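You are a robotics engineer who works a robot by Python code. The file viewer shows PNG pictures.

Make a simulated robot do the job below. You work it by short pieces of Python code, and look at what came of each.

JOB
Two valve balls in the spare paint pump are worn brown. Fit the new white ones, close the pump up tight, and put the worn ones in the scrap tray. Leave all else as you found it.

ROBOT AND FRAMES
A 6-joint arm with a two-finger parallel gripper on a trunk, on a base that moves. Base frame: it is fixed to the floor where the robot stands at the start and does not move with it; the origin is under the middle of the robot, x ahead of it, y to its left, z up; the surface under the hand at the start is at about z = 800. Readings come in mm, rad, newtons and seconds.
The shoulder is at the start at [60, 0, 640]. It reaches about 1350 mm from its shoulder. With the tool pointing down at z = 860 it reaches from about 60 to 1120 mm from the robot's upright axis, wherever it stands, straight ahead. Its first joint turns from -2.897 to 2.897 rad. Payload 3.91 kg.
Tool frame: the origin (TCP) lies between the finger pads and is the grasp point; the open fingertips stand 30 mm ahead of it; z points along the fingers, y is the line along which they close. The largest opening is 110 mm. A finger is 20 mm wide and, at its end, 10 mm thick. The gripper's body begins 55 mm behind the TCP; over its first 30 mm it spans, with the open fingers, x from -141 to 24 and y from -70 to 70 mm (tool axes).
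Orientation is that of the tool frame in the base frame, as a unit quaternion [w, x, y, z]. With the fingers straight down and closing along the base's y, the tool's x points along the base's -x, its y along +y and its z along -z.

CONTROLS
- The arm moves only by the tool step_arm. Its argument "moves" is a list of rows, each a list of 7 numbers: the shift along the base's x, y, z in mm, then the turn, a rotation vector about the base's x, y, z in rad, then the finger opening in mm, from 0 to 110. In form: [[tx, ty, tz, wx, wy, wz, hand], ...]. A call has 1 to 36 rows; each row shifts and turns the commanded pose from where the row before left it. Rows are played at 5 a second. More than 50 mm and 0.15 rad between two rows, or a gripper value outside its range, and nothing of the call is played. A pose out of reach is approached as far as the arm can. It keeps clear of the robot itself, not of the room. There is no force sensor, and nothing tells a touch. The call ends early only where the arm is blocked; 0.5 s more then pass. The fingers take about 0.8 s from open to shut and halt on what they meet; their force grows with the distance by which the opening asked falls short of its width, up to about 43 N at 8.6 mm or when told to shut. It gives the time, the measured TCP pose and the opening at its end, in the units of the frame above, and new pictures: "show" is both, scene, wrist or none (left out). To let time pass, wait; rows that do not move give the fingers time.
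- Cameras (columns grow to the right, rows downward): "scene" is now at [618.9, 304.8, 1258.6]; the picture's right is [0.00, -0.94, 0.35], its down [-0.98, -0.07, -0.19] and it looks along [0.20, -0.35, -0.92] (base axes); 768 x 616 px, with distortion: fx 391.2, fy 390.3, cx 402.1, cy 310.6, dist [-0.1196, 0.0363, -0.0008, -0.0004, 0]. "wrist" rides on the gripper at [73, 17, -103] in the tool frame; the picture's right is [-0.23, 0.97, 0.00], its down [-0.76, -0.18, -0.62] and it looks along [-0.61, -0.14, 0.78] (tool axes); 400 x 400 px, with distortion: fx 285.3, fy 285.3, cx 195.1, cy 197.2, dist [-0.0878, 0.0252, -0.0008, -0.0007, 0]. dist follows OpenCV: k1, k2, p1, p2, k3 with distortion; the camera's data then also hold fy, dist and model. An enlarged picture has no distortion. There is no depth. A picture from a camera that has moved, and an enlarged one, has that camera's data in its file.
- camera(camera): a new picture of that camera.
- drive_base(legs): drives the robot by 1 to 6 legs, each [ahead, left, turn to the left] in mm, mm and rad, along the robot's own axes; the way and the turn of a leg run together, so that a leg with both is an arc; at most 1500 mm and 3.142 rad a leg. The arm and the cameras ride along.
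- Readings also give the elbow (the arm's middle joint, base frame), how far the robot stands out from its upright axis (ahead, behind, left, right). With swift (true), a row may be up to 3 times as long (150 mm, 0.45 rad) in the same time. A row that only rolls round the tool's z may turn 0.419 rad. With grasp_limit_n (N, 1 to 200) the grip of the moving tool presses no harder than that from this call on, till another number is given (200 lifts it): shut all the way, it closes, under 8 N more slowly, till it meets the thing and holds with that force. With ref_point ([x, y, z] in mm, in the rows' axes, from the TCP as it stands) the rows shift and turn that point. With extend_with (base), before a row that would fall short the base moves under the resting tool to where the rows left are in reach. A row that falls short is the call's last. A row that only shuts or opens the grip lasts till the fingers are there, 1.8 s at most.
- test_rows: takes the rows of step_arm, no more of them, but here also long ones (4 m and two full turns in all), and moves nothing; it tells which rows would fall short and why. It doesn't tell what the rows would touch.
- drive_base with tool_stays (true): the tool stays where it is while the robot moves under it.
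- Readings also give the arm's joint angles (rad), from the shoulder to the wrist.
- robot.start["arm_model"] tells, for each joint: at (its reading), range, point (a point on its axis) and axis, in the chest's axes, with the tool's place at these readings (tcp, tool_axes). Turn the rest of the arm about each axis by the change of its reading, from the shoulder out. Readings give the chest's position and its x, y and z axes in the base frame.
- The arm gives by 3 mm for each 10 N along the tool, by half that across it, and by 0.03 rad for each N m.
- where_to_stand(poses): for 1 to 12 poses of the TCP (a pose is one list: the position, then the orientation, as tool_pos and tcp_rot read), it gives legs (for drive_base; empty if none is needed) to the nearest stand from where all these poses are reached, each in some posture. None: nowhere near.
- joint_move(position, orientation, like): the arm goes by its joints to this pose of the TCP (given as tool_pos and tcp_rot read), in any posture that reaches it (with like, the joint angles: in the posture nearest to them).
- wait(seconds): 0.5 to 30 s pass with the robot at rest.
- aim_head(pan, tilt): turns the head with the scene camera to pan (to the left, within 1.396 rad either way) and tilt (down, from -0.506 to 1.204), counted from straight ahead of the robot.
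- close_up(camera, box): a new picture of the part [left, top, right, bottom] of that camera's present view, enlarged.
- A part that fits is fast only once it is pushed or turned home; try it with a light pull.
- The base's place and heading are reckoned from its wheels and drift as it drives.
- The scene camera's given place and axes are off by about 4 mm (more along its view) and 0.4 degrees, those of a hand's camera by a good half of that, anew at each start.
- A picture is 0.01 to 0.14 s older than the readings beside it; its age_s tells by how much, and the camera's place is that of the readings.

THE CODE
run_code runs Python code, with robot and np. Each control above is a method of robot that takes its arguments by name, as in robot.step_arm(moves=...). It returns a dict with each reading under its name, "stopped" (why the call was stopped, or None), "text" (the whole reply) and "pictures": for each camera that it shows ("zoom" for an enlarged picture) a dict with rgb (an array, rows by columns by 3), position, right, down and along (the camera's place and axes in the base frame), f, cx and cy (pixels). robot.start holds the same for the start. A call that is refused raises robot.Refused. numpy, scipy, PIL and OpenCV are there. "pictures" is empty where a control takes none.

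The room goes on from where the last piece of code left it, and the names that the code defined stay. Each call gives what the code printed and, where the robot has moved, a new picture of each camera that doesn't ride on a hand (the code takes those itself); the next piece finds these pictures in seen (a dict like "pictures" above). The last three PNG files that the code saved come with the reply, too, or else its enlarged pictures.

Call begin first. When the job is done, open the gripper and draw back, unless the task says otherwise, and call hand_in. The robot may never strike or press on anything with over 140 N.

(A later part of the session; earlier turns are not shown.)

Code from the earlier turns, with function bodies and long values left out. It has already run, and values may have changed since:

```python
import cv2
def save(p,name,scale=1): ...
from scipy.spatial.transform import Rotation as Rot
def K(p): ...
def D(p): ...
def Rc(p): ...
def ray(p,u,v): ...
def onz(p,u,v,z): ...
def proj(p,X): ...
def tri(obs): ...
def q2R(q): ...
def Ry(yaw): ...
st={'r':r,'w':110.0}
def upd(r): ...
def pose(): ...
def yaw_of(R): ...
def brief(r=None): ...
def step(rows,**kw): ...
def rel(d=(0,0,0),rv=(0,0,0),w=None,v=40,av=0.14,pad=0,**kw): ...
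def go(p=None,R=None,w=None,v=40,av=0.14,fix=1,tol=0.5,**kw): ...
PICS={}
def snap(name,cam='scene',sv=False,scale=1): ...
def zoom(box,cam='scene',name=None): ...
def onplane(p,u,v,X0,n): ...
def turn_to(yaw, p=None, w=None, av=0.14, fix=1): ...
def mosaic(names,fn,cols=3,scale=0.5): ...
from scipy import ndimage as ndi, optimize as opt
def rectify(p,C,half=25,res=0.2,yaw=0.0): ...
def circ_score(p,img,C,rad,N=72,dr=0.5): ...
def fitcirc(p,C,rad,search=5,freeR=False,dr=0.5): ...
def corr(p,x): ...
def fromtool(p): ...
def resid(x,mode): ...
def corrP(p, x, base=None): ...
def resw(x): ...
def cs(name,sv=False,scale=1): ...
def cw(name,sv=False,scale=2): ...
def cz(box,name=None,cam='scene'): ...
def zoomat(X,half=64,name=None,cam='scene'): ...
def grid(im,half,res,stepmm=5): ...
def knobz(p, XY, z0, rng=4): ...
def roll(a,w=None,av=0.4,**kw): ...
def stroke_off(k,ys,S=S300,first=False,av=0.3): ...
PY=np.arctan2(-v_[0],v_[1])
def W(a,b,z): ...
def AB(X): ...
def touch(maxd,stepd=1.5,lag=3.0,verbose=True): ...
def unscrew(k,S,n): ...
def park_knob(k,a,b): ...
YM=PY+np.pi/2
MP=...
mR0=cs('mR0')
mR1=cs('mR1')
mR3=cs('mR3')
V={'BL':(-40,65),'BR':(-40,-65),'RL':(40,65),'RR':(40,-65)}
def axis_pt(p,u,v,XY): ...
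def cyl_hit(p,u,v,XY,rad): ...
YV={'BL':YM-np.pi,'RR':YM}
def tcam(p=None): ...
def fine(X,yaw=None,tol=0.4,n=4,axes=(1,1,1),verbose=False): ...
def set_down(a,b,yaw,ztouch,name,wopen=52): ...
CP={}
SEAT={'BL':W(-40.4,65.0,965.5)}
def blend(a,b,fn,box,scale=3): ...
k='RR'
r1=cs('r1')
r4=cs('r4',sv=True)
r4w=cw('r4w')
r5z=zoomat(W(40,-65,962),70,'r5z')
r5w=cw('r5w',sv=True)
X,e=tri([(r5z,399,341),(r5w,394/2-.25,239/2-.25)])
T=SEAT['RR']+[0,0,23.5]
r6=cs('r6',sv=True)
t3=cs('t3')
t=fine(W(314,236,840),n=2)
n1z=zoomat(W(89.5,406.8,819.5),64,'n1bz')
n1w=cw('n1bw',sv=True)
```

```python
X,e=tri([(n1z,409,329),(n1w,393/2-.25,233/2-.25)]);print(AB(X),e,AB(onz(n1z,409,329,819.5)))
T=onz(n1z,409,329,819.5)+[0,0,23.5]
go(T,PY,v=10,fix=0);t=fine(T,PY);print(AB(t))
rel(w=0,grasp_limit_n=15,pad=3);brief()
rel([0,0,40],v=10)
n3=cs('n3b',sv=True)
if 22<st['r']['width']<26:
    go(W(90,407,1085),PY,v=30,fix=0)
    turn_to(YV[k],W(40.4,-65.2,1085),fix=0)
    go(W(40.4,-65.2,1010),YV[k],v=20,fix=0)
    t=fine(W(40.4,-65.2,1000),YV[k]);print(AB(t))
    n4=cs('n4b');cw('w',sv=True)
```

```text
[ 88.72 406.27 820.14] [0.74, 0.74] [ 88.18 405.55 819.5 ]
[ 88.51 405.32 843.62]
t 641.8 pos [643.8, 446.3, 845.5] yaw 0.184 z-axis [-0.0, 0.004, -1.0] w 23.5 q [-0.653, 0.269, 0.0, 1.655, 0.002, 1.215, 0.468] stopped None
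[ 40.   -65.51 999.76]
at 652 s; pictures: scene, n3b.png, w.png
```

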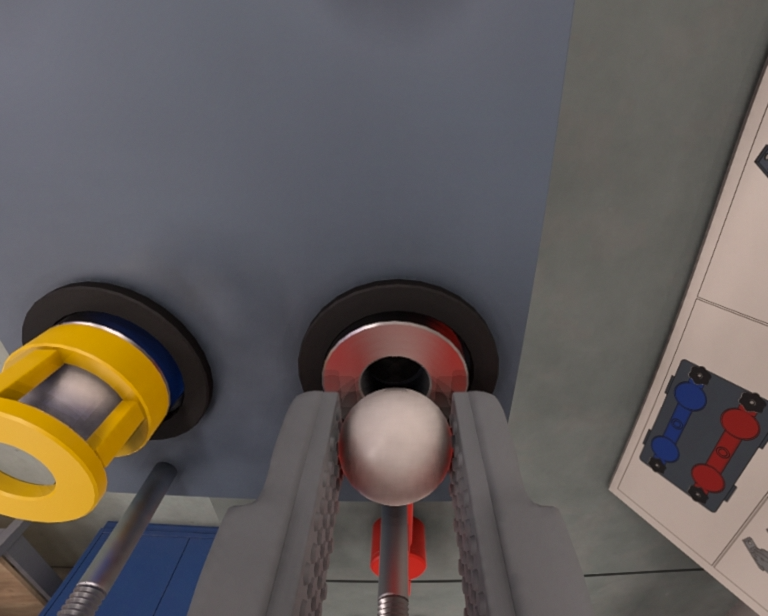

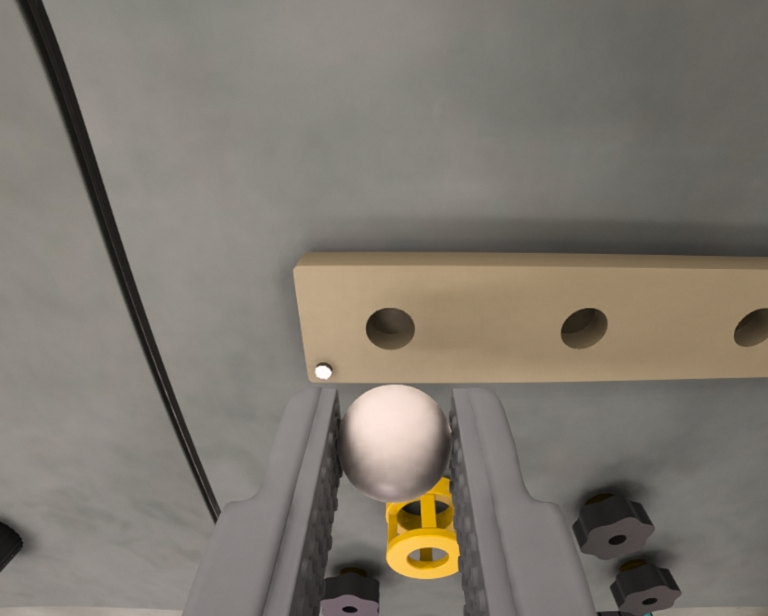

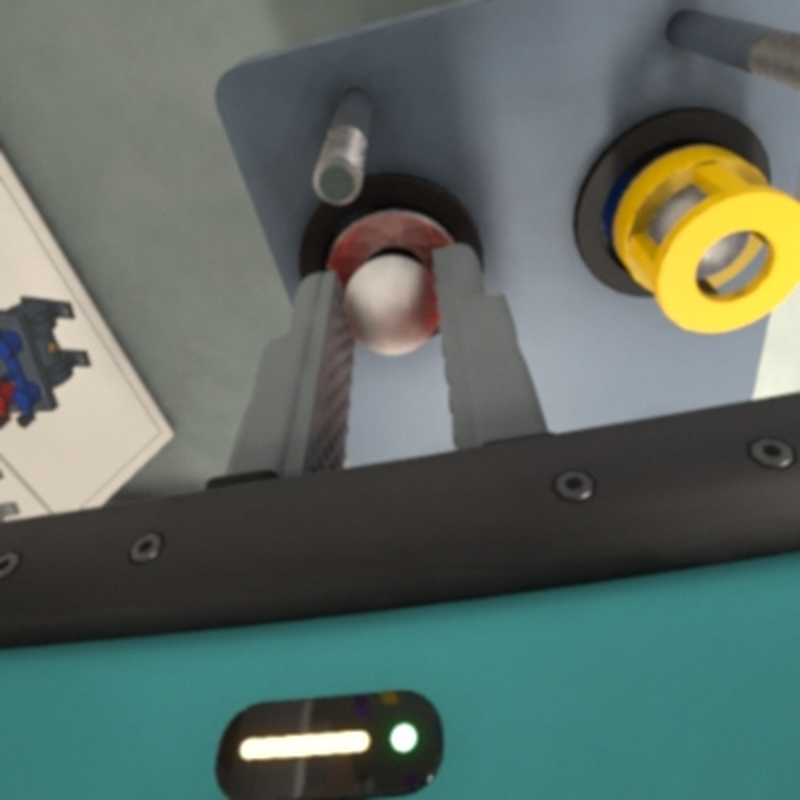

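```python
rel([0,0,-9],v=4)
t=fine(W(40.2,-65.6,989.2),YV[k],n=3);print(AB(t))
rel(w=30);rel(w=44);rel([0,0,41],v=10)
n6=cs('n6b',sv=True)
go(W(40,-65,1085),YV[k],fix=0)
T=CP['RR'][0]
go([T[0],T[1],1085],YV[k],w=52,fix=0)
go(T+[0,0,100],YV[k],v=25,fix=0)
ca=cs('ca')
go(T+[0,0,50],YV[k],v=12,fix=0)
c1=cs('c1b')
for p in (ca,c1):
    C,rad,sc=fitcirc(p,T+[0,0,-4.1],8,search=3,freeR=True);print(AB(C),rad,sc,AB(T))
```

```text
[ 40.16 -65.45 989.96]
[-15.94 390.89 826.63] 8.51565631389804 10.332327842712402 [-15.84 391.19 830.73]
[-15.53 390.85 826.63] 8.280610603510244 8.934038162231445 [-15.84 391.19 830.73]
at 665 s; pictures: scene, n6b.png
```

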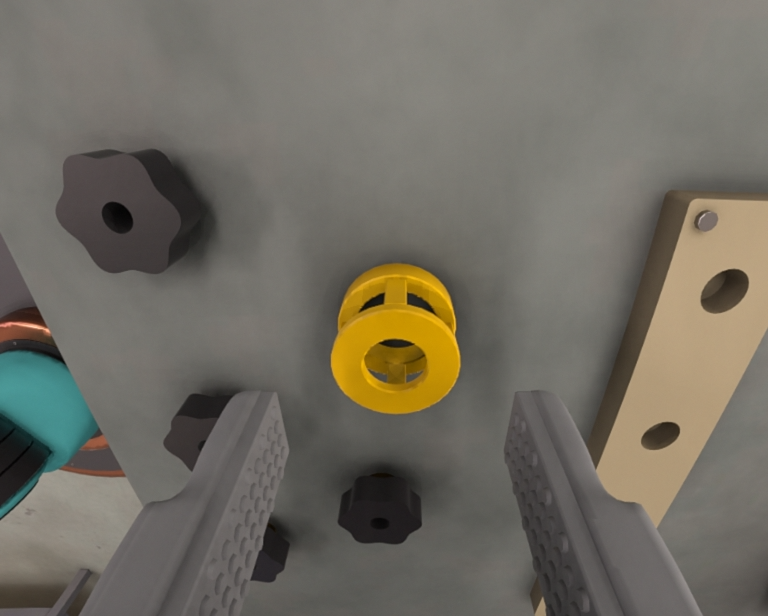

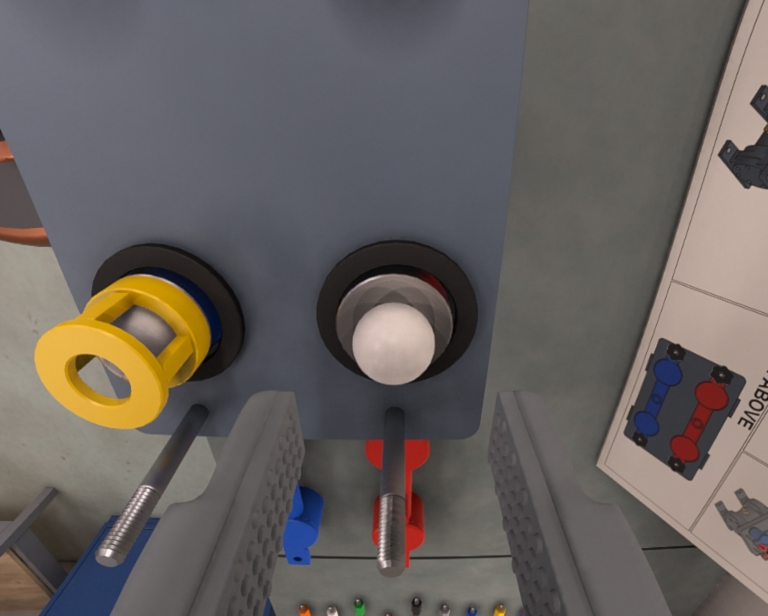

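```python
T=CP['RR'][0]+[0,0,0.2]
go(T,YV[k],v=8,fix=0);t=fine(T,YV[k]);print(AB(t))
c4=cs('c4b')
C,rad,sc=fitcirc(c4,T+[0,0,-4.3],8,search=4,freeR=True);print(AB(C),rad,sc)
if sc>4 and np.linalg.norm(C[:2]-t[:2])<3.5:
    rel(w=0,grasp_limit_n=20,pad=3);brief()
    rel([0,0,60],v=10)
    go([T[0],T[1],1085],YV[k],v=30,fix=0)
    go(W(40.5,-65.2,1085),YV[k],v=30,fix=0)
    go(W(40.5,-65.2,1050),YV[k],v=20,fix=0)
    cb=cs('cb');cbz=zoomat(W(40,-65,962),70,'cbz');save(cbz,'cbz.png');print(AB(onz(cbz,399,341,965.5)))
    t=fine(W(40.5,-65.2,1028.6),YV[k]);print(AB(t))
    c5=cs('c5b');c5w=cw('c5bw')
    blend(r4,c5,'m.png',(270,230,510,600),1.8)
    blend(r4w,c5w,'m2.png',(140,60,260,220),3.5)
```

```text
[-15.75 390.77 830.47]
[-17.92 391.17 826.63] 5.73610492881458 7.82377815246582
t 670.3 pos [545.1, 414.9, 830.4] yaw 1.755 z-axis [-0.003, -0.003, -1.0] w 36.9 q [-0.707, 0.12, 0.0, 1.876, -0.003, 1.145, -1.045] stopped None
[ 41.   -65.47 965.5 ]
[  41.53  -65.12 1028.83]
at 682 s; pictures: scene, cbz.png, m.png, m2.png
```

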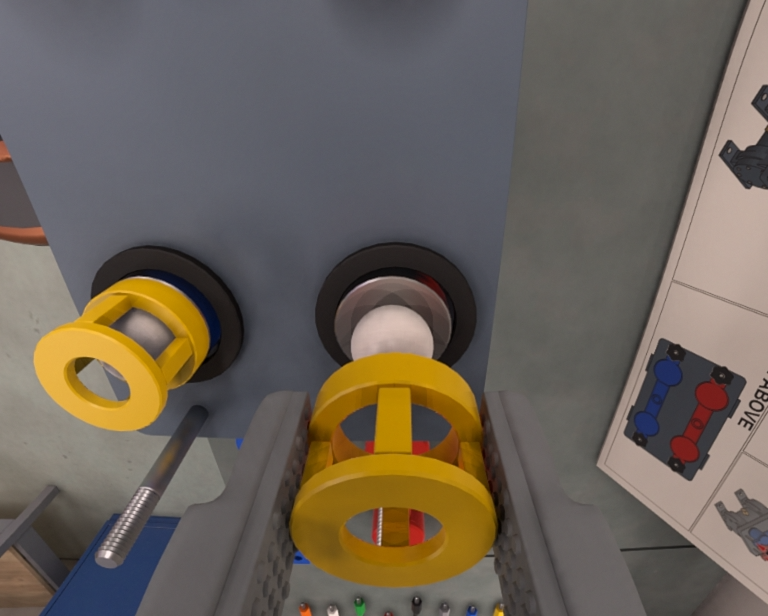

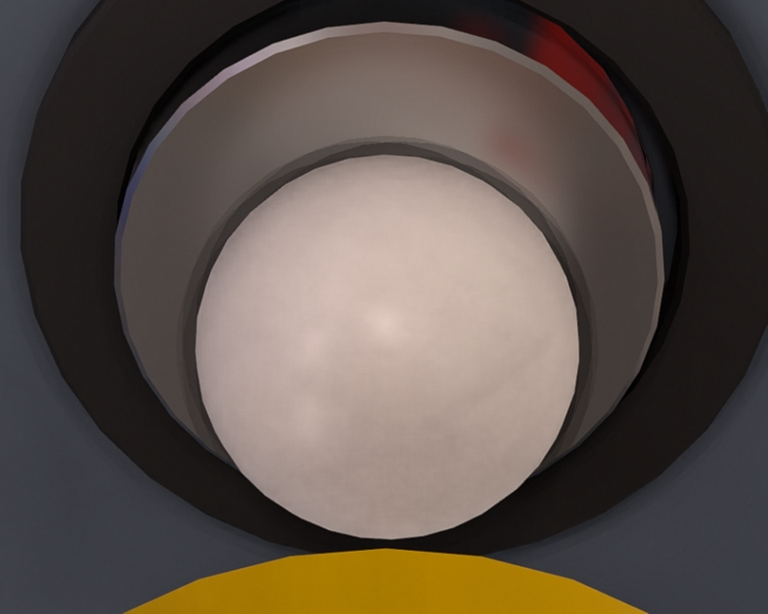

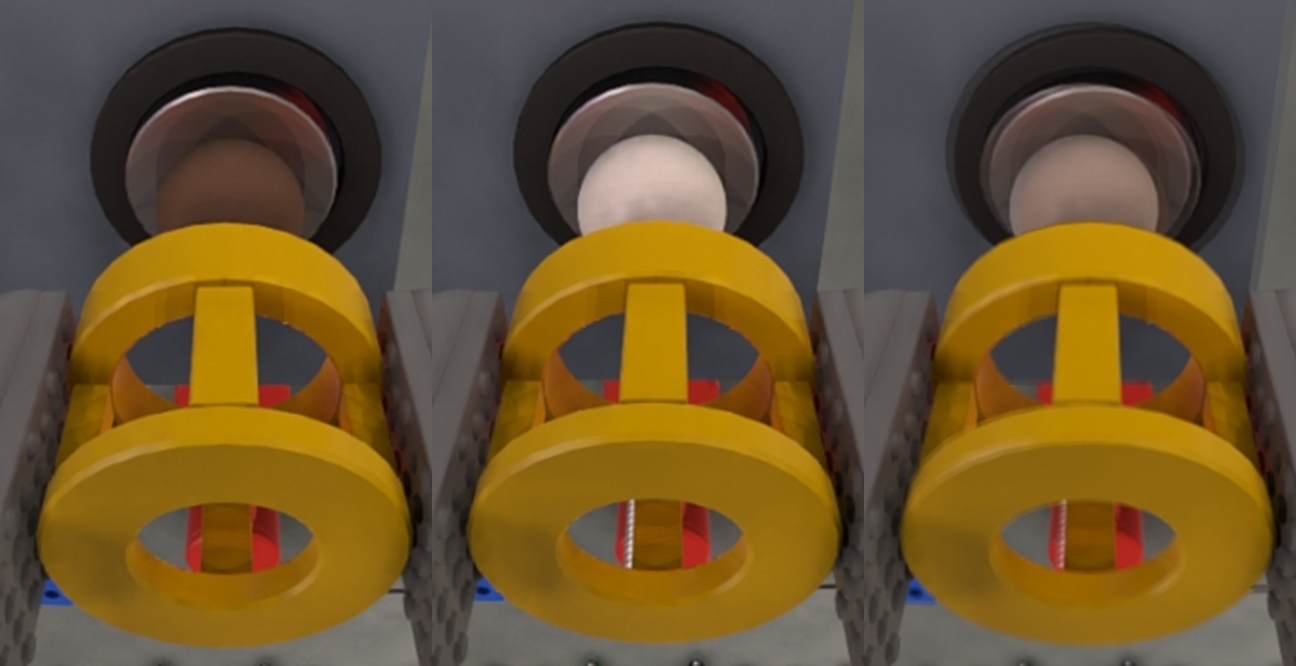

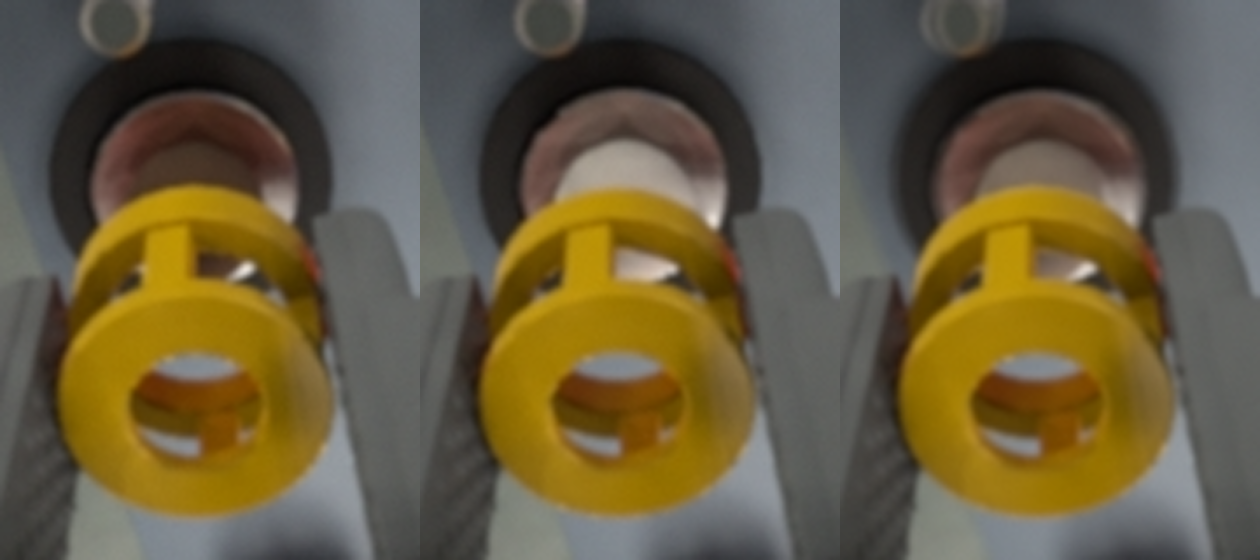

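```python
A_,B_=40.4,-65.3
go(W(A_,B_,1013),YV[k],v=8,fix=0)
t=fine(W(A_,B_,1012),YV[k]);print(AB(t))
for z in (1004,997,992):
    rel([0,0,z-tcam()[0][2]],v=3)
    t=fine(W(A_,B_,z),axes=(1,1,0),n=2);print(AB(t))
for i in range(4):
    rel([0,0,-1.2]);print(AB(tcam()[0]))
c7=cs('c7b',sv=True)
t=tcam()[0]
if t[2]<989.8:
    rel([0,0,1.2]);rel(w=42);rel(w=50);rel([0,0,31],v=8)
    c8=cs('c8b');print(AB(tcam(c8)[0]))
    for p in (r1,c8):
        C,rad,sc=fitcirc(p,W(40,-65,985),8,search=3,freeR=True);print(AB(C),rad,sc)
    blend(r1,c8,'m.png',(290,230,510,490),1.8)
```

```text
[  40.33  -64.91 1011.63]
[  41.01  -65.03 1003.93]
[ 40.07 -65.35 997.39]
[ 40.87 -65.29 992.29]
[ 40.83 -65.59 991.09]
[ 40.75 -64.87 989.8 ]
[ 40.58 -65.36 988.82]
[ 40.58 -65.36 988.83]
[  40.14  -66.1  1018.83]
[ 40.19 -65.03 985.  ] 8.002215224099665 8.810887336730957
[ 41.45 -64.53 985.  ] 8.034277784030861 8.319836616516113
at 695 s; pictures: scene, c7b.png, m.png
```

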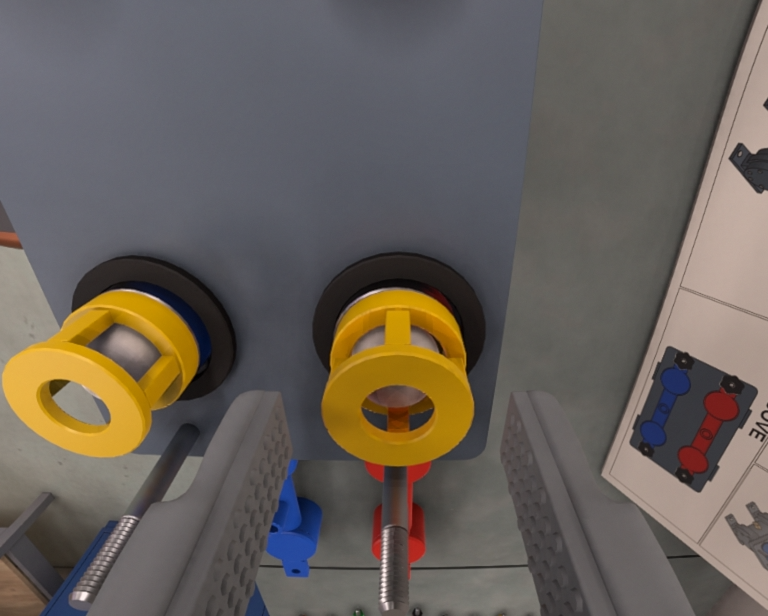

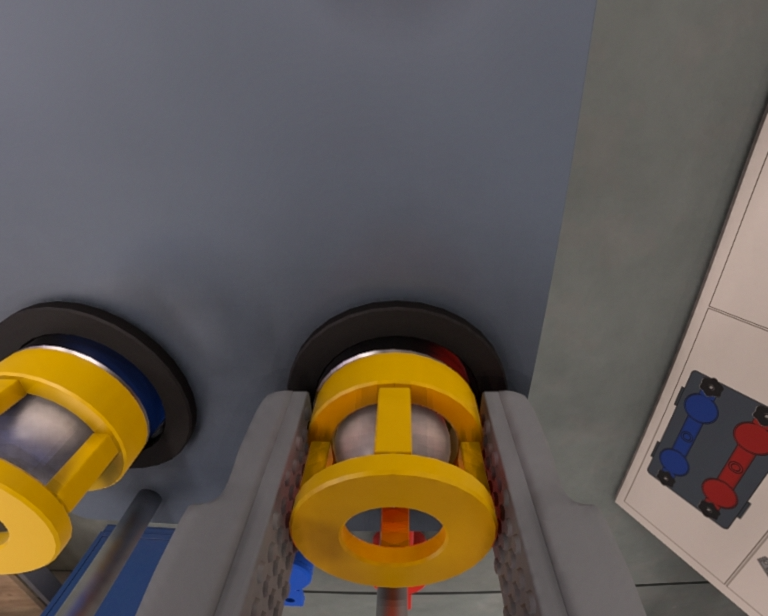

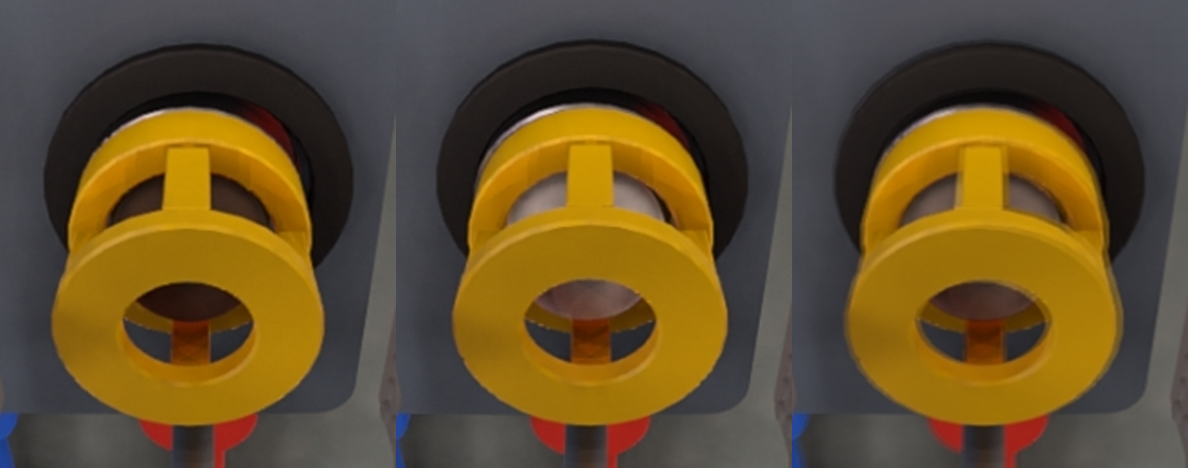

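```python
rel([0,0,50],v=15)
turn_to(PY,W(-5,0,1100));brief()
o1=cs('o1');ims=[]
for kk in ['RL','RR','BL','BR']:
    z_=zoomat(W(*V[kk],970),70,'o1'+kk);ims.append(np.array(z_['rgb']))
    C,rad,sc=fitcirc(z_,W(*V[kk],985),8.3,search=3,freeR=True);print(kk,AB(C),rad,sc)
mosaic(ims,'m.png',cols=2,scale=0.7)
```

```text
t 700.4 pos [626.1, 33.5, 1099.4] yaw 0.178 z-axis [0.002, -0.002, -1.0] w 49.9 q [-0.059, -0.047, 0.0, 1.569, -0.003, 1.614, -0.122] stopped None
RL [ 40.46  64.25 985.  ] 8.365149985384214 10.19320011138916
RR [ 41.64 -65.2  985.  ] 8.65586631451692 10.950739860534668
BL [-39.81  65.03 985.  ] 8.197388575996925 10.23880672454834
BR [-39.43 -64.95 985.  ] 8.188545873117127 9.860535621643066
at 700 s; pictures: scene, m.png
```

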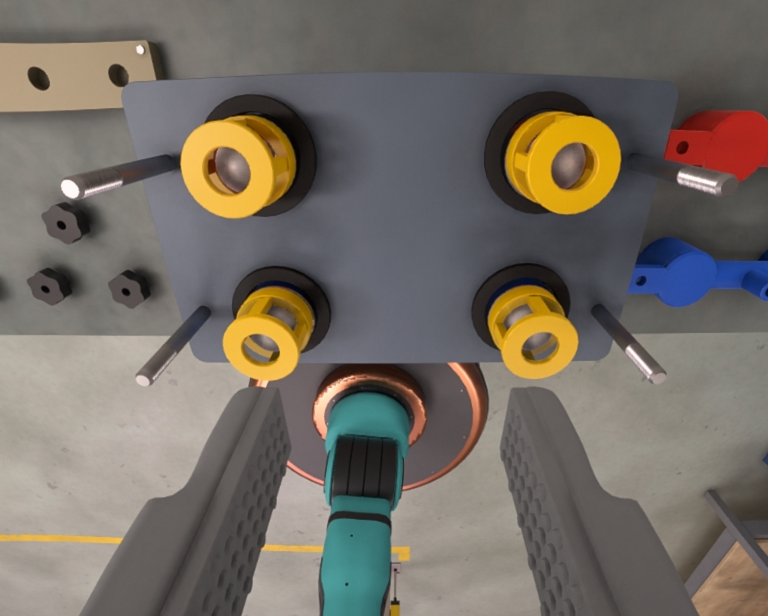

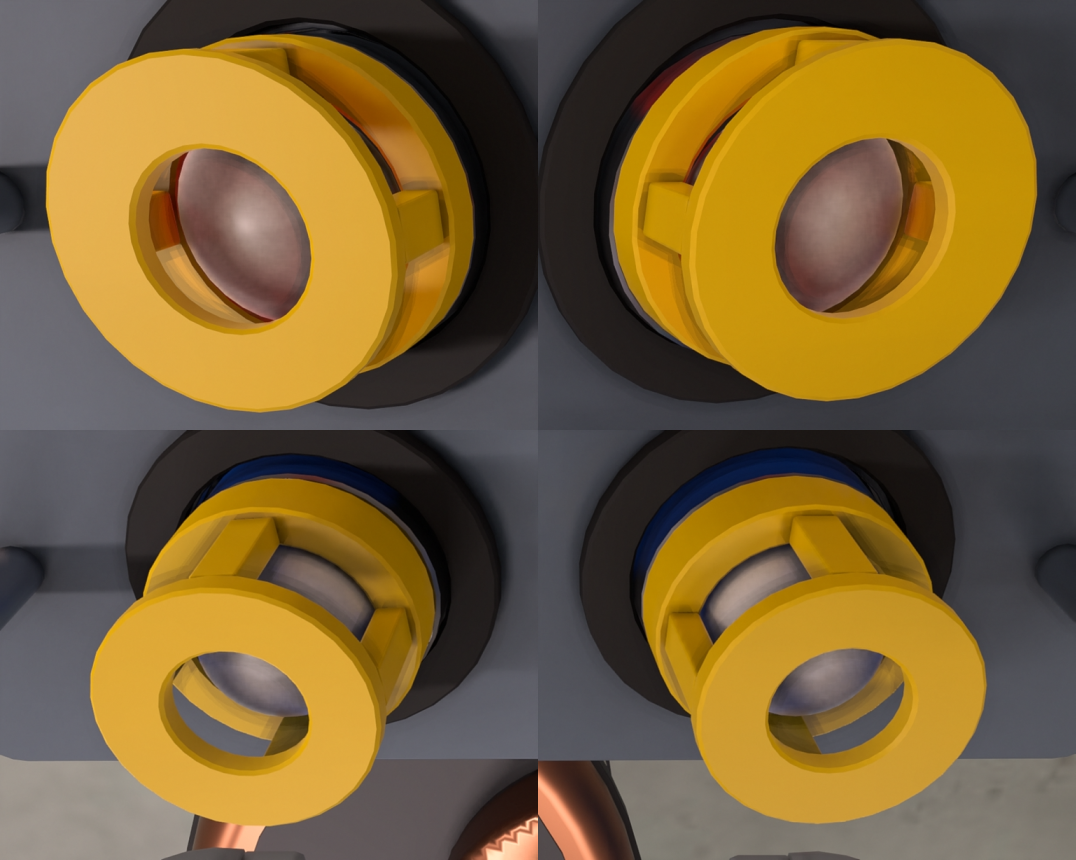

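```python
turn_to(YM,W(39.8,-65.2,1065),w=50,fix=0)
go(W(39.8,-65.2,1020),YM,v=15,fix=1)
go(W(39.7,-65.2,990),YM,v=8,fix=0);t=fine(W(39.6,-65.2,990),YM);print(AB(t))
rel(w=0,grasp_limit_n=8,pad=5);brief();print(AB(tcam()[0]))
rel(w=42);rel(w=50);rel([0,0,30],v=8)
c9=cs('c9b');print(AB(tcam(c9)[0]))
C,rad,sc=fitcirc(c9,W(40,-65,985),8,search=3,freeR=True);print(AB(C),rad,sc)
blend(r1,c9,'m.png',(290,230,510,490),1.8)
rel([0,0,65],v=20)
T=MP['R'][0]
go([T[0],T[1],1085],YM,w=52,fix=0)
go(T+[0,0,85],YM,v=20,fix=1)
pR=cs('pR2')
```

```text
[ 39.69 -64.47 990.38]
t 710.6 pos [680.7, -24.4, 989.8] yaw 1.751 z-axis [-0.002, 0.007, -1.0] w 37.4 q [0.042, 0.042, 0.0, 1.672, 0.005, 1.428, -1.794] stopped None
[ 39.69 -64.9  990.53]
[  39.82  -64.47 1020.87]
[ 40.25 -64.72 985.  ] 8.059811134863345 8.257298469543457
at 719 s; pictures: scene, m.png
```

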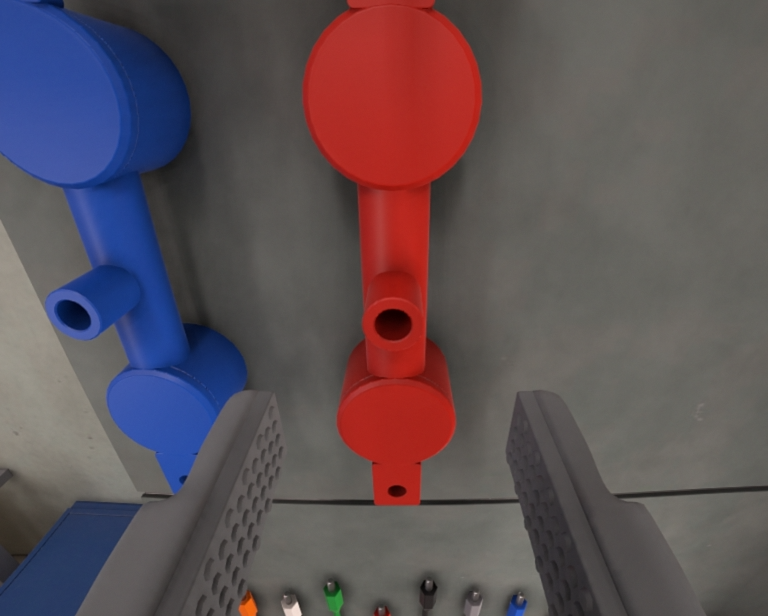

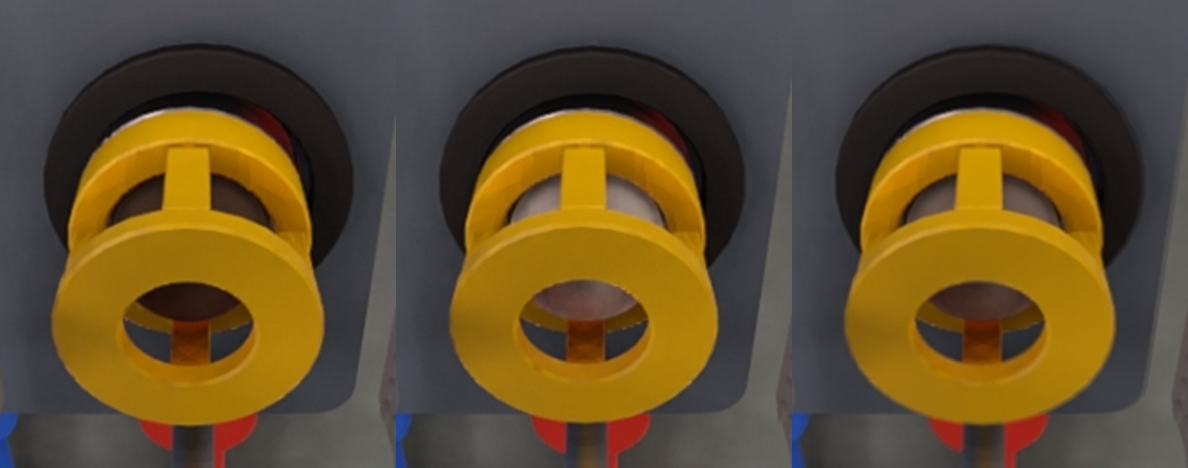

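```python
print('orig grip',AB(tcam(mR1)[0]),(tcam(mR1)[1]*Ry(YM).inv()).as_rotvec().round(4).tolist())
print('orig port',AB(fitcirc(mR0,W(40,0,1013.6),6.05)[0]))
C,_,sc=fitcirc(pR,[T[0],T[1],860.2],6.05);print(AB(C),sc)
off=tcam(mR1)[0]-fitcirc(mR0,W(40,0,1013.6),6.05)[0];print(off)
G=C+off
go(G+[0,0,30],YM,v=15,fix=0)
go(G,YM,v=8,fix=0);t=fine(G,YM);print(AB(t),AB(G))
rel(w=0,grasp_limit_n=200,pad=2);brief()
m1=cs('m1');print(AB(tcam(m1)[0]))
rel([0,0,30],v=6)
m2=cs('m2');m2w=cw('m2w',sv=True)
blend(mR3,m2,'m.png',(120,0,660,616),0.8)
```

```text
orig grip [  40.19   -0.14 1001.55] [0.0029, -0.0009, 0.0011]
orig port [  39.94   -0.02 1013.6 ]
[  39.76 -319.98  860.2 ] 9.366395950317383
[  0.26  -0.07 -12.05]
[  39.53 -320.37  848.08] [  40.01 -320.09  848.15]
t 726.1 pos [729.6, -275.5, 849.2] yaw 1.752 z-axis [-0.004, 0.001, -1.0] w 24.9 q [0.391, 0.246, 0.0, 1.679, -0.002, 1.216, -2.142] stopped None
[  39.6  -319.33  848.81]
at 728 s; pictures: scene, m2w.png, m.png
```

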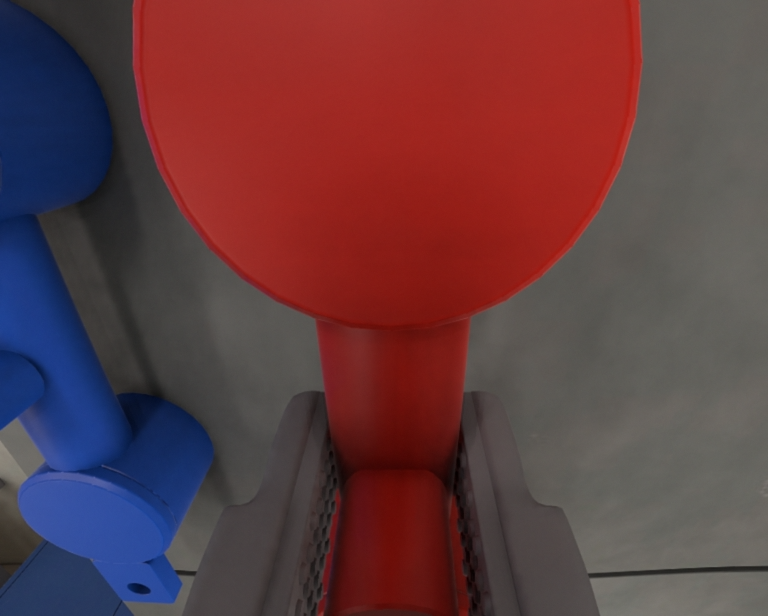

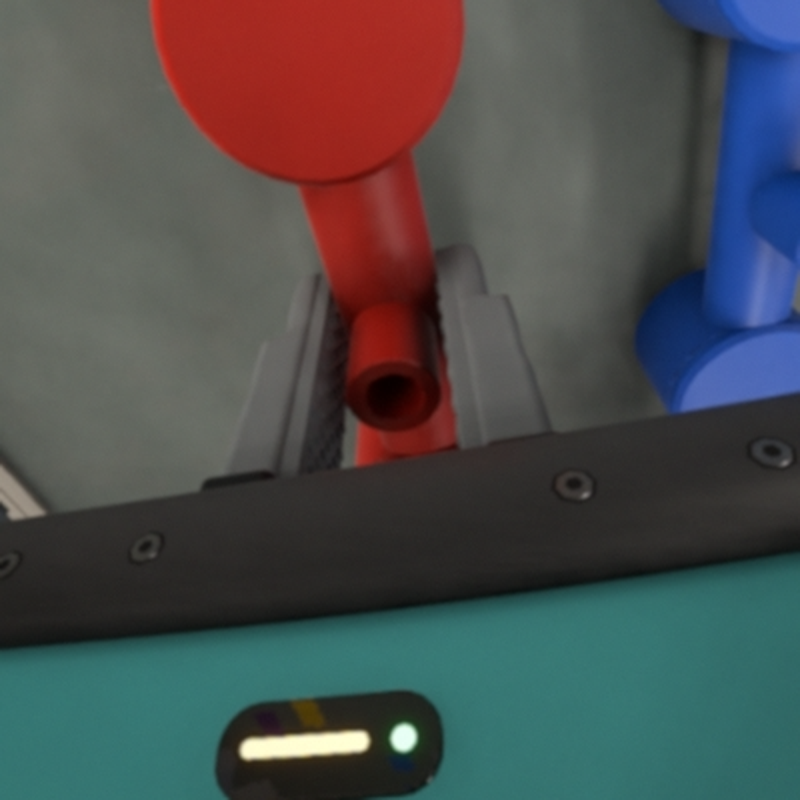

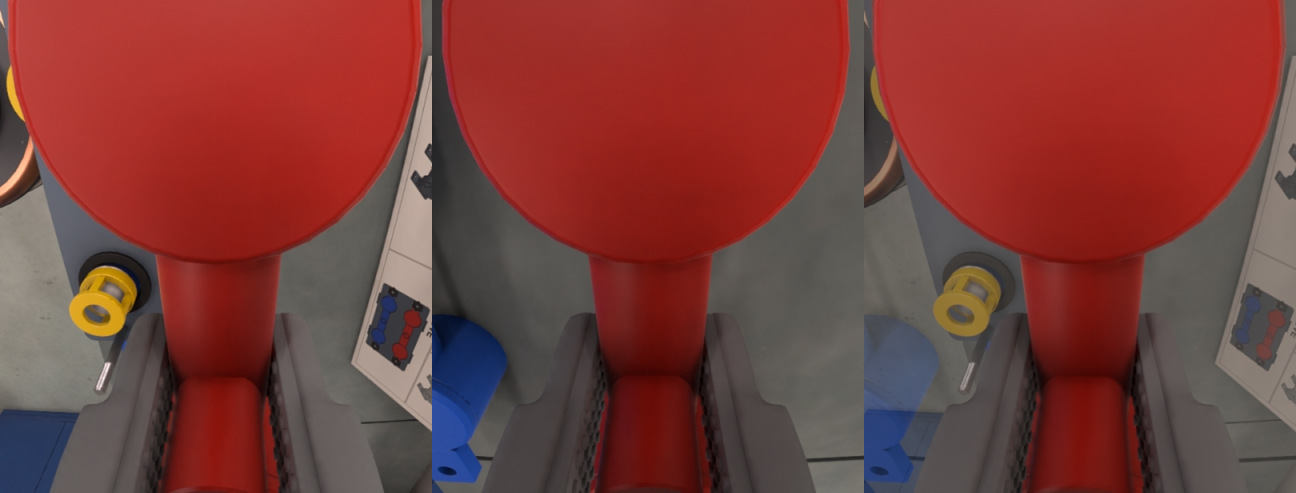

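```python
def cap_fit(p,Cg,rad=25.0,color=0):
    # fit the outline of a cap top (x,y,z free) to the colour edge in the picture
    img=np.array(p['rgb']).astype(np.float32)
    m=(img[...,color]-0.5*(img[...,(color+1)%3]+img[...,(color+2)%3]))/(img.sum(2)+20)
    m=cv2.GaussianBlur(m,(0,0),1.0);H,W_=m.shape
    R=tcam(p)[1] if p['cam']=='scene' else p['tool'][1]
    th=np.linspace(0,2*np.pi,240,endpoint=False);e=R.apply(np.stack([np.cos(th),np.sin(th),0*th],1))
    C=np.array(Cg,float)
    for it in range(6):
        uv=proj(p,C+rad*e);uo=proj(p,C+(rad+1)*e);n=uo-uv;n/=np.linalg.norm(n,axis=1)[:,None]
        rng=np.arange(-14,14.1,0.25) if it<2 else np.arange(-4,4.1,0.25)
        pts=uv[:,None]+n[:,None]*rng[None,:,None]
        ok=(pts[...,0].min(1)>2)&(pts[...,0].max(1)<W_-3)&(pts[...,1].min(1)>2)&(pts[...,1].max(1)<H-3)
        v=ndi.map_coordinates(m,[pts[...,1],pts[...,0]],order=1,mode='nearest');g=-np.gradient(v,axis=1)
        j=g.argmax(1);ok&=(v[:,0]-v[:,-1])>0.15
        E=uv+n*rng[j][:,None]
        f=lambda x:np.sum((proj(p,x+rad*e[ok])-E[ok])*n[ok],1)
        o=opt.least_squares(f,C,loss='soft_l1',f_scale=0.5);C=o.x
    return C,ok.sum(),np.median(np.abs(o.fun))
def inhand(p,color):
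    t,R=tcam(p);C,n,e=cap_fit(p,t+R.apply([-65,0,9]),color=color);return R.inv().apply(C-t),AB(C),n,e
for nm in ['mR1','mR3','m1','m2']: print(nm,inhand(PICS[nm],0))
for nm in ['mB1','mB2','mB3']: print(nm,inhand(PICS[nm],2),AB(tcam(PICS[nm])[0]),(tcam(PICS[nm])[1]*Ry(YM).inv()).as_rotvec().round(4).tolist())
go(W(40,-320,1105),YM,v=25,fix=0)
go(W(40.2,0,1105),YM,v=25,fix=0)
go(W(40.2,0,1060),YM,v=12,fix=1)
m3=cs('m3');m3w=cw('m3w',sv=True);print(inhand(m3,0),AB(tcam(m3)[0]),(tcam(m3)[1]*Ry(YM).inv()).as_rotvec().round(4).tolist())
```

```text
mR1 (array([-65.95,  -0.92,   5.24]), array([ 41.04,  65.83, 996.49]), np.int64(128), np.float64(0.27138892822667887))
mR3 (array([-65.89,  -0.97,   5.34]), array([  41.24,   66.35, 1097.49]), np.int64(128), np.float64(0.2586874591290399))
m1 (array([-65.58,  -0.8 ,   5.81]), array([  40.43, -253.75,  843.  ]), np.int64(131), np.float64(0.25242016780069076))
m2 (array([-65.61,  -0.81,   5.8 ]), array([  40.02, -253.64,  873.62]), np.int64(131), np.float64(0.26507522440259446))
mB1 (array([-67.05,  -0.91,   5.66]), array([-38.99,  65.43, 995.99]), np.int64(120), np.float64(0.48078224798634317)) [ -39.83   -1.66 1001.21] [0.0061, 0.0023, 0.001]
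mB2 (array([-67.18,  -0.98,   5.51]), array([ -39.05,   65.21, 1008.23]), np.int64(121), np.float64(0.502781683279613)) [ -39.95   -2.   1013.39] [0.005, 0.0014, 0.0013]
mB3 (array([-67.16,  -0.92,   5.57]), array([ -38.41,   66.17, 1098.67]), np.int64(121), np.float64(0.48902227326350256)) [ -39.23   -1.01 1103.9 ] [0.0048, 0.0014, 0.0014]
(array([-65.6 ,  -0.82,   5.82]), array([  41.92,   65.27, 1052.79]), np.int64(122), np.float64(0.2800635367786063)) [  40.96   -0.31 1058.81] [-0.0027, -0.0028, -0.002]
at 736 s; pictures: scene, m3w.png
```

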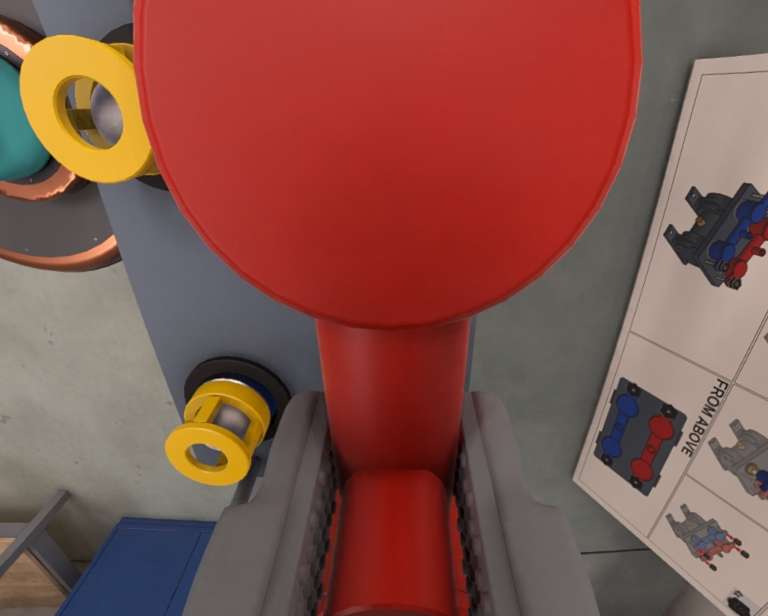

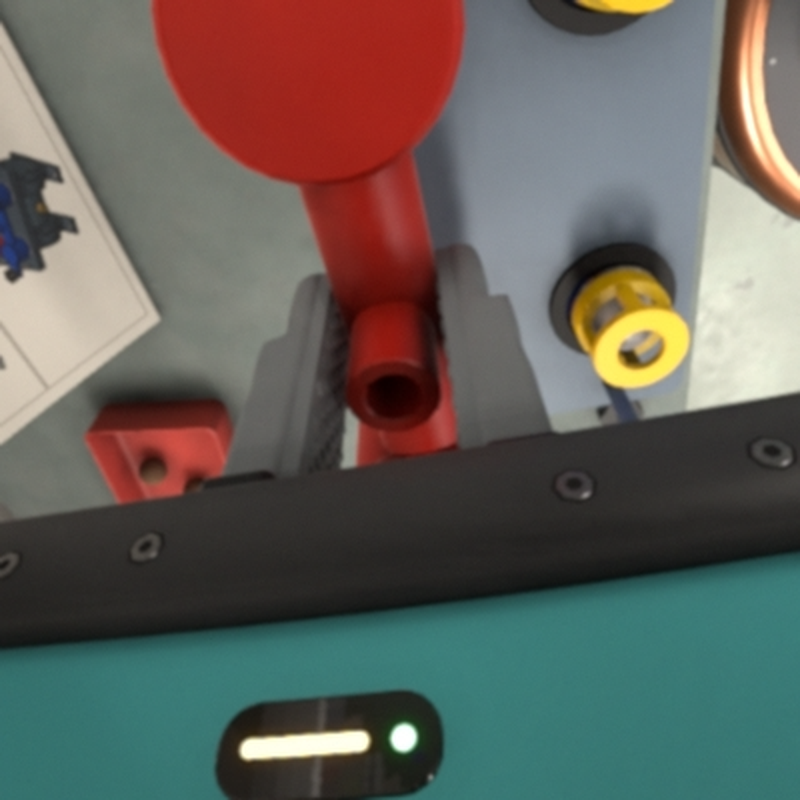

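```python
def fine2(X,Rt,tol=0.4,rtol=0.003,n=5,axes=(1,1,1),gain=0.7):
    for i in range(n):
        t,R=tcam();e=(np.array(X)-t)*np.array(axes);rv=(Rt*R.inv()).as_rotvec()
        if np.abs(e).max()<tol and np.abs(rv).max()<rtol: break
        rel(e*gain,rv*gain*(np.abs(rv)>rtol*0.6))
    t,R=tcam();return t,(R*Rt.inv()).as_rotvec()
def lower_in(A_,B_,Rt,zs,zend):
    zc=tcam()[0][2]
    for z in zs:
        t,R=tcam();e=W(A_,B_,z)-t;e[:2]*=0.5;e[2]=z-zc;zc=z
        r=rel(e,v=3)
        t,R=tcam();print('cmd',z,'at',AB(t),(R*Rt.inv()).as_rotvec().round(4).tolist())
        if r['stopped'] or t[2]-z>2.2: print('lag');return False
    return True
RtR=Rot.from_rotvec([0.002,0,0.0005])*Ry(YM)
go(W(39.9,0.2,1045),None,v=6,fix=0)
t,e=fine2(W(39.9,0.2,1043),RtR);print(AB(t),e.round(4).tolist())
ok=lower_in(39.9,0.2,RtR,[1040,1037,1034,1031,1028],0)
m4=cs('m4');m4w=cw('m4w',sv=True);print(inhand(m4,0))
```

```text
[  39.31   -0.1  1043.17] [0.0035, 0.0014, -0.0024]
cmd 1040 at [  39.61   -0.15 1040.17] [0.0034, 0.0014, -0.0024]
cmd 1037 at [  39.72    0.93 1037.68] [0.0033, 0.0013, -0.0022]
cmd 1034 at [  39.78   -0.19 1034.35] [0.0037, 0.0016, -0.0025]
cmd 1031 at [  39.88   -0.21 1031.47] [0.0033, 0.0019, -0.0024]
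cmd 1028 at [  39.77   -0.29 1028.87] [0.0034, 0.0018, -0.0024]
(array([-65.62,  -0.8 ,   5.77]), array([  40.69,   65.37, 1023.47]), np.int64(114), np.float64(0.2605729932693738))
at 743 s; pictures: scene, m4w.png
```

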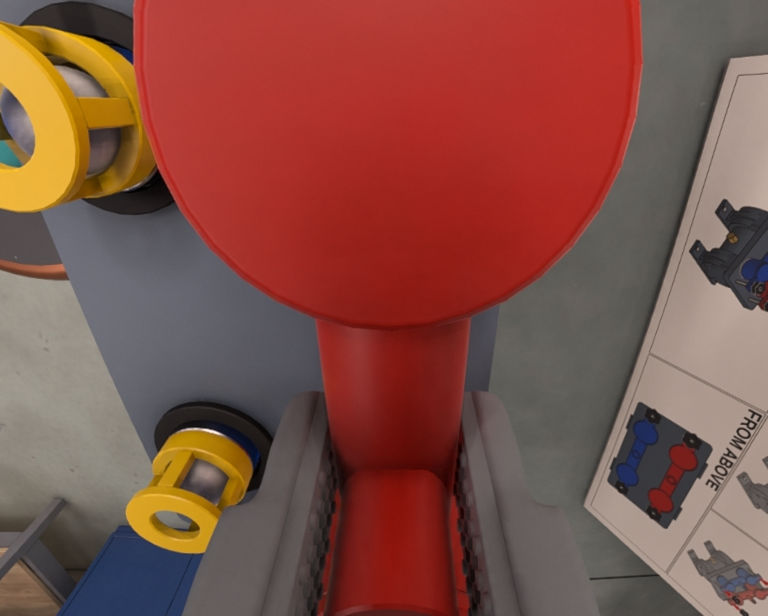

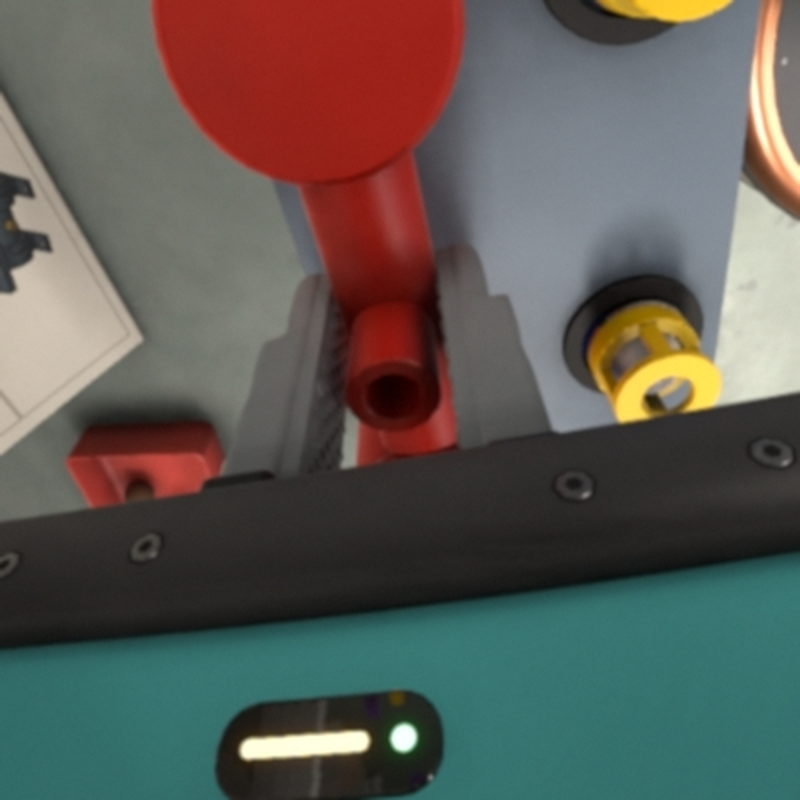

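```python
ok=lower_in(39.9,0.2,RtR,[1026,1024,1022,1020,1017,1013,1009,1006,1003,1001,999.5],0)
m5=cs('m5');m5w=cw('m5w',sv=True);print(inhand(m5,0));brief()
```

```text
cmd 1026 at [  39.85   -0.41 1025.87] [0.0033, 0.0017, -0.0024]
cmd 1024 at [  39.96    0.68 1024.18] [0.0032, 0.0015, -0.0023]
cmd 1022 at [  40.05    0.58 1021.57] [0.0034, 0.0013, -0.0024]
cmd 1020 at [  40.12    0.45 1019.77] [0.0034, 0.0014, -0.0024]
cmd 1017 at [  40.13    0.45 1017.16] [0.0034, 0.0016, -0.0021]
cmd 1013 at [  38.82    0.08 1012.38] [0.0032, 0.0018, -0.0024]
cmd 1009 at [  39.83   -0.   1008.87] [0.0033, 0.0018, -0.0023]
cmd 1006 at [  40.43   -0.07 1006.22] [0.0039, 0.0027, -0.0]
cmd 1003 at [  40.36   -0.27 1003.69] [-0.0016, 0.0003, -0.0004]
cmd 1001 at [  40.27    0.25 1003.7 ] [-0.0018, 0.0008, 0.0]
lag
(array([-65.64,  -0.81,   5.78]), array([ 41.04,  65.89, 997.94]), np.int64(129), np.float64(0.49174609708749084))
t 748.4 pos [671.0, 39.6, 1003.8] yaw 1.752 z-axis [-0.003, -0.0, -1.0] w 24.9 q [-0.065, 0.023, 0.0, 1.669, 0.0, 1.447, -1.688] stopped None
at 748 s; pictures: scene, m5w.png
```

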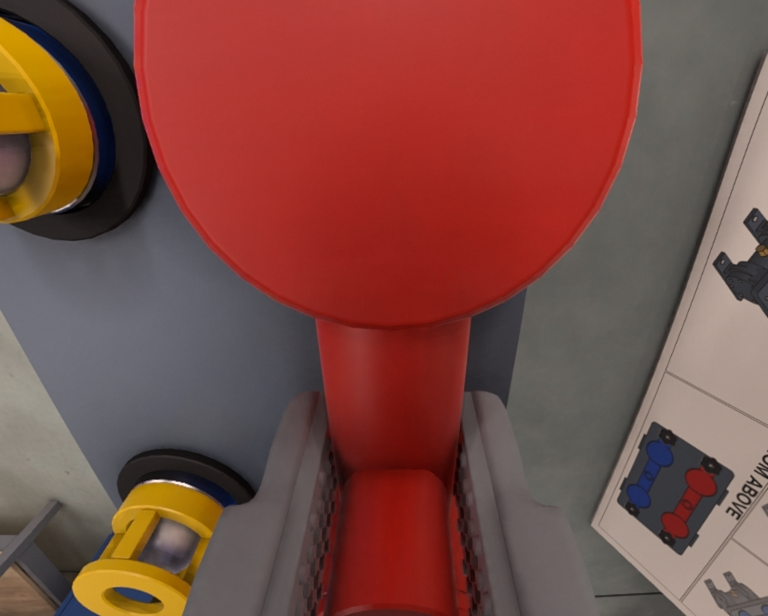

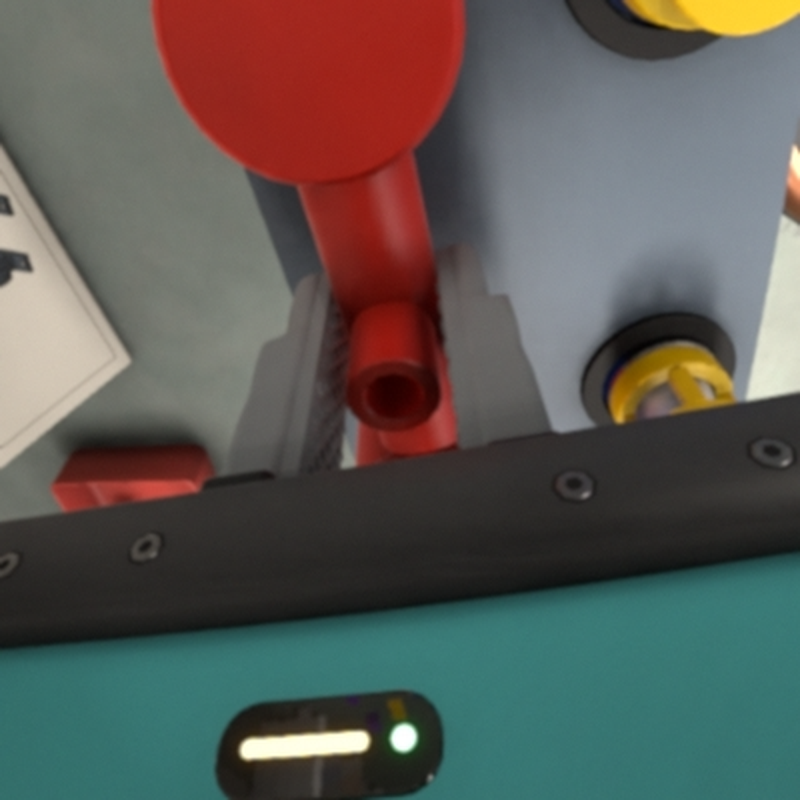

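```python
rel([0,0,1.5]);rel(w=52)
m6=cs('m6');print(inhand(m6,0))
rel([0,0,30],v=10)
go(W(40,0,1085),YM,v=20,fix=0);fine(tcam(mR0)[0],YM)
m7=cs('m7')
for p in (mR0,m7):
    print(AB(tcam(p)[0]),AB(fitcirc(p,W(40,0,1013.6),6.05)[0]), [ (AB(c[0]),c[1],c[2]) for c in [cap_fit(p,W(40,b,993),26) for b in (65,)]])
blend(mR0,m7,'m.png',(280,0,520,560),1.8)
```

```text
(array([-65.49,   0.34,   6.37]), array([ 39.79,  65.82, 996.15]), np.int64(131), np.float64(0.2700759144930533))
[  39.81   -0.28 1085.37] [  39.94   -0.02 1013.6 ] [(array([ 40.34,  65.54, 997.52]), np.int64(189), np.float64(0.24867558351346783))]
[  39.79    0.12 1085.49] [  40.15   -0.48 1013.6 ] [(array([ 40.33,  64.97, 997.3 ]), np.int64(190), np.float64(0.24880331070813794))]
at 752 s; pictures: scene, m.png
```

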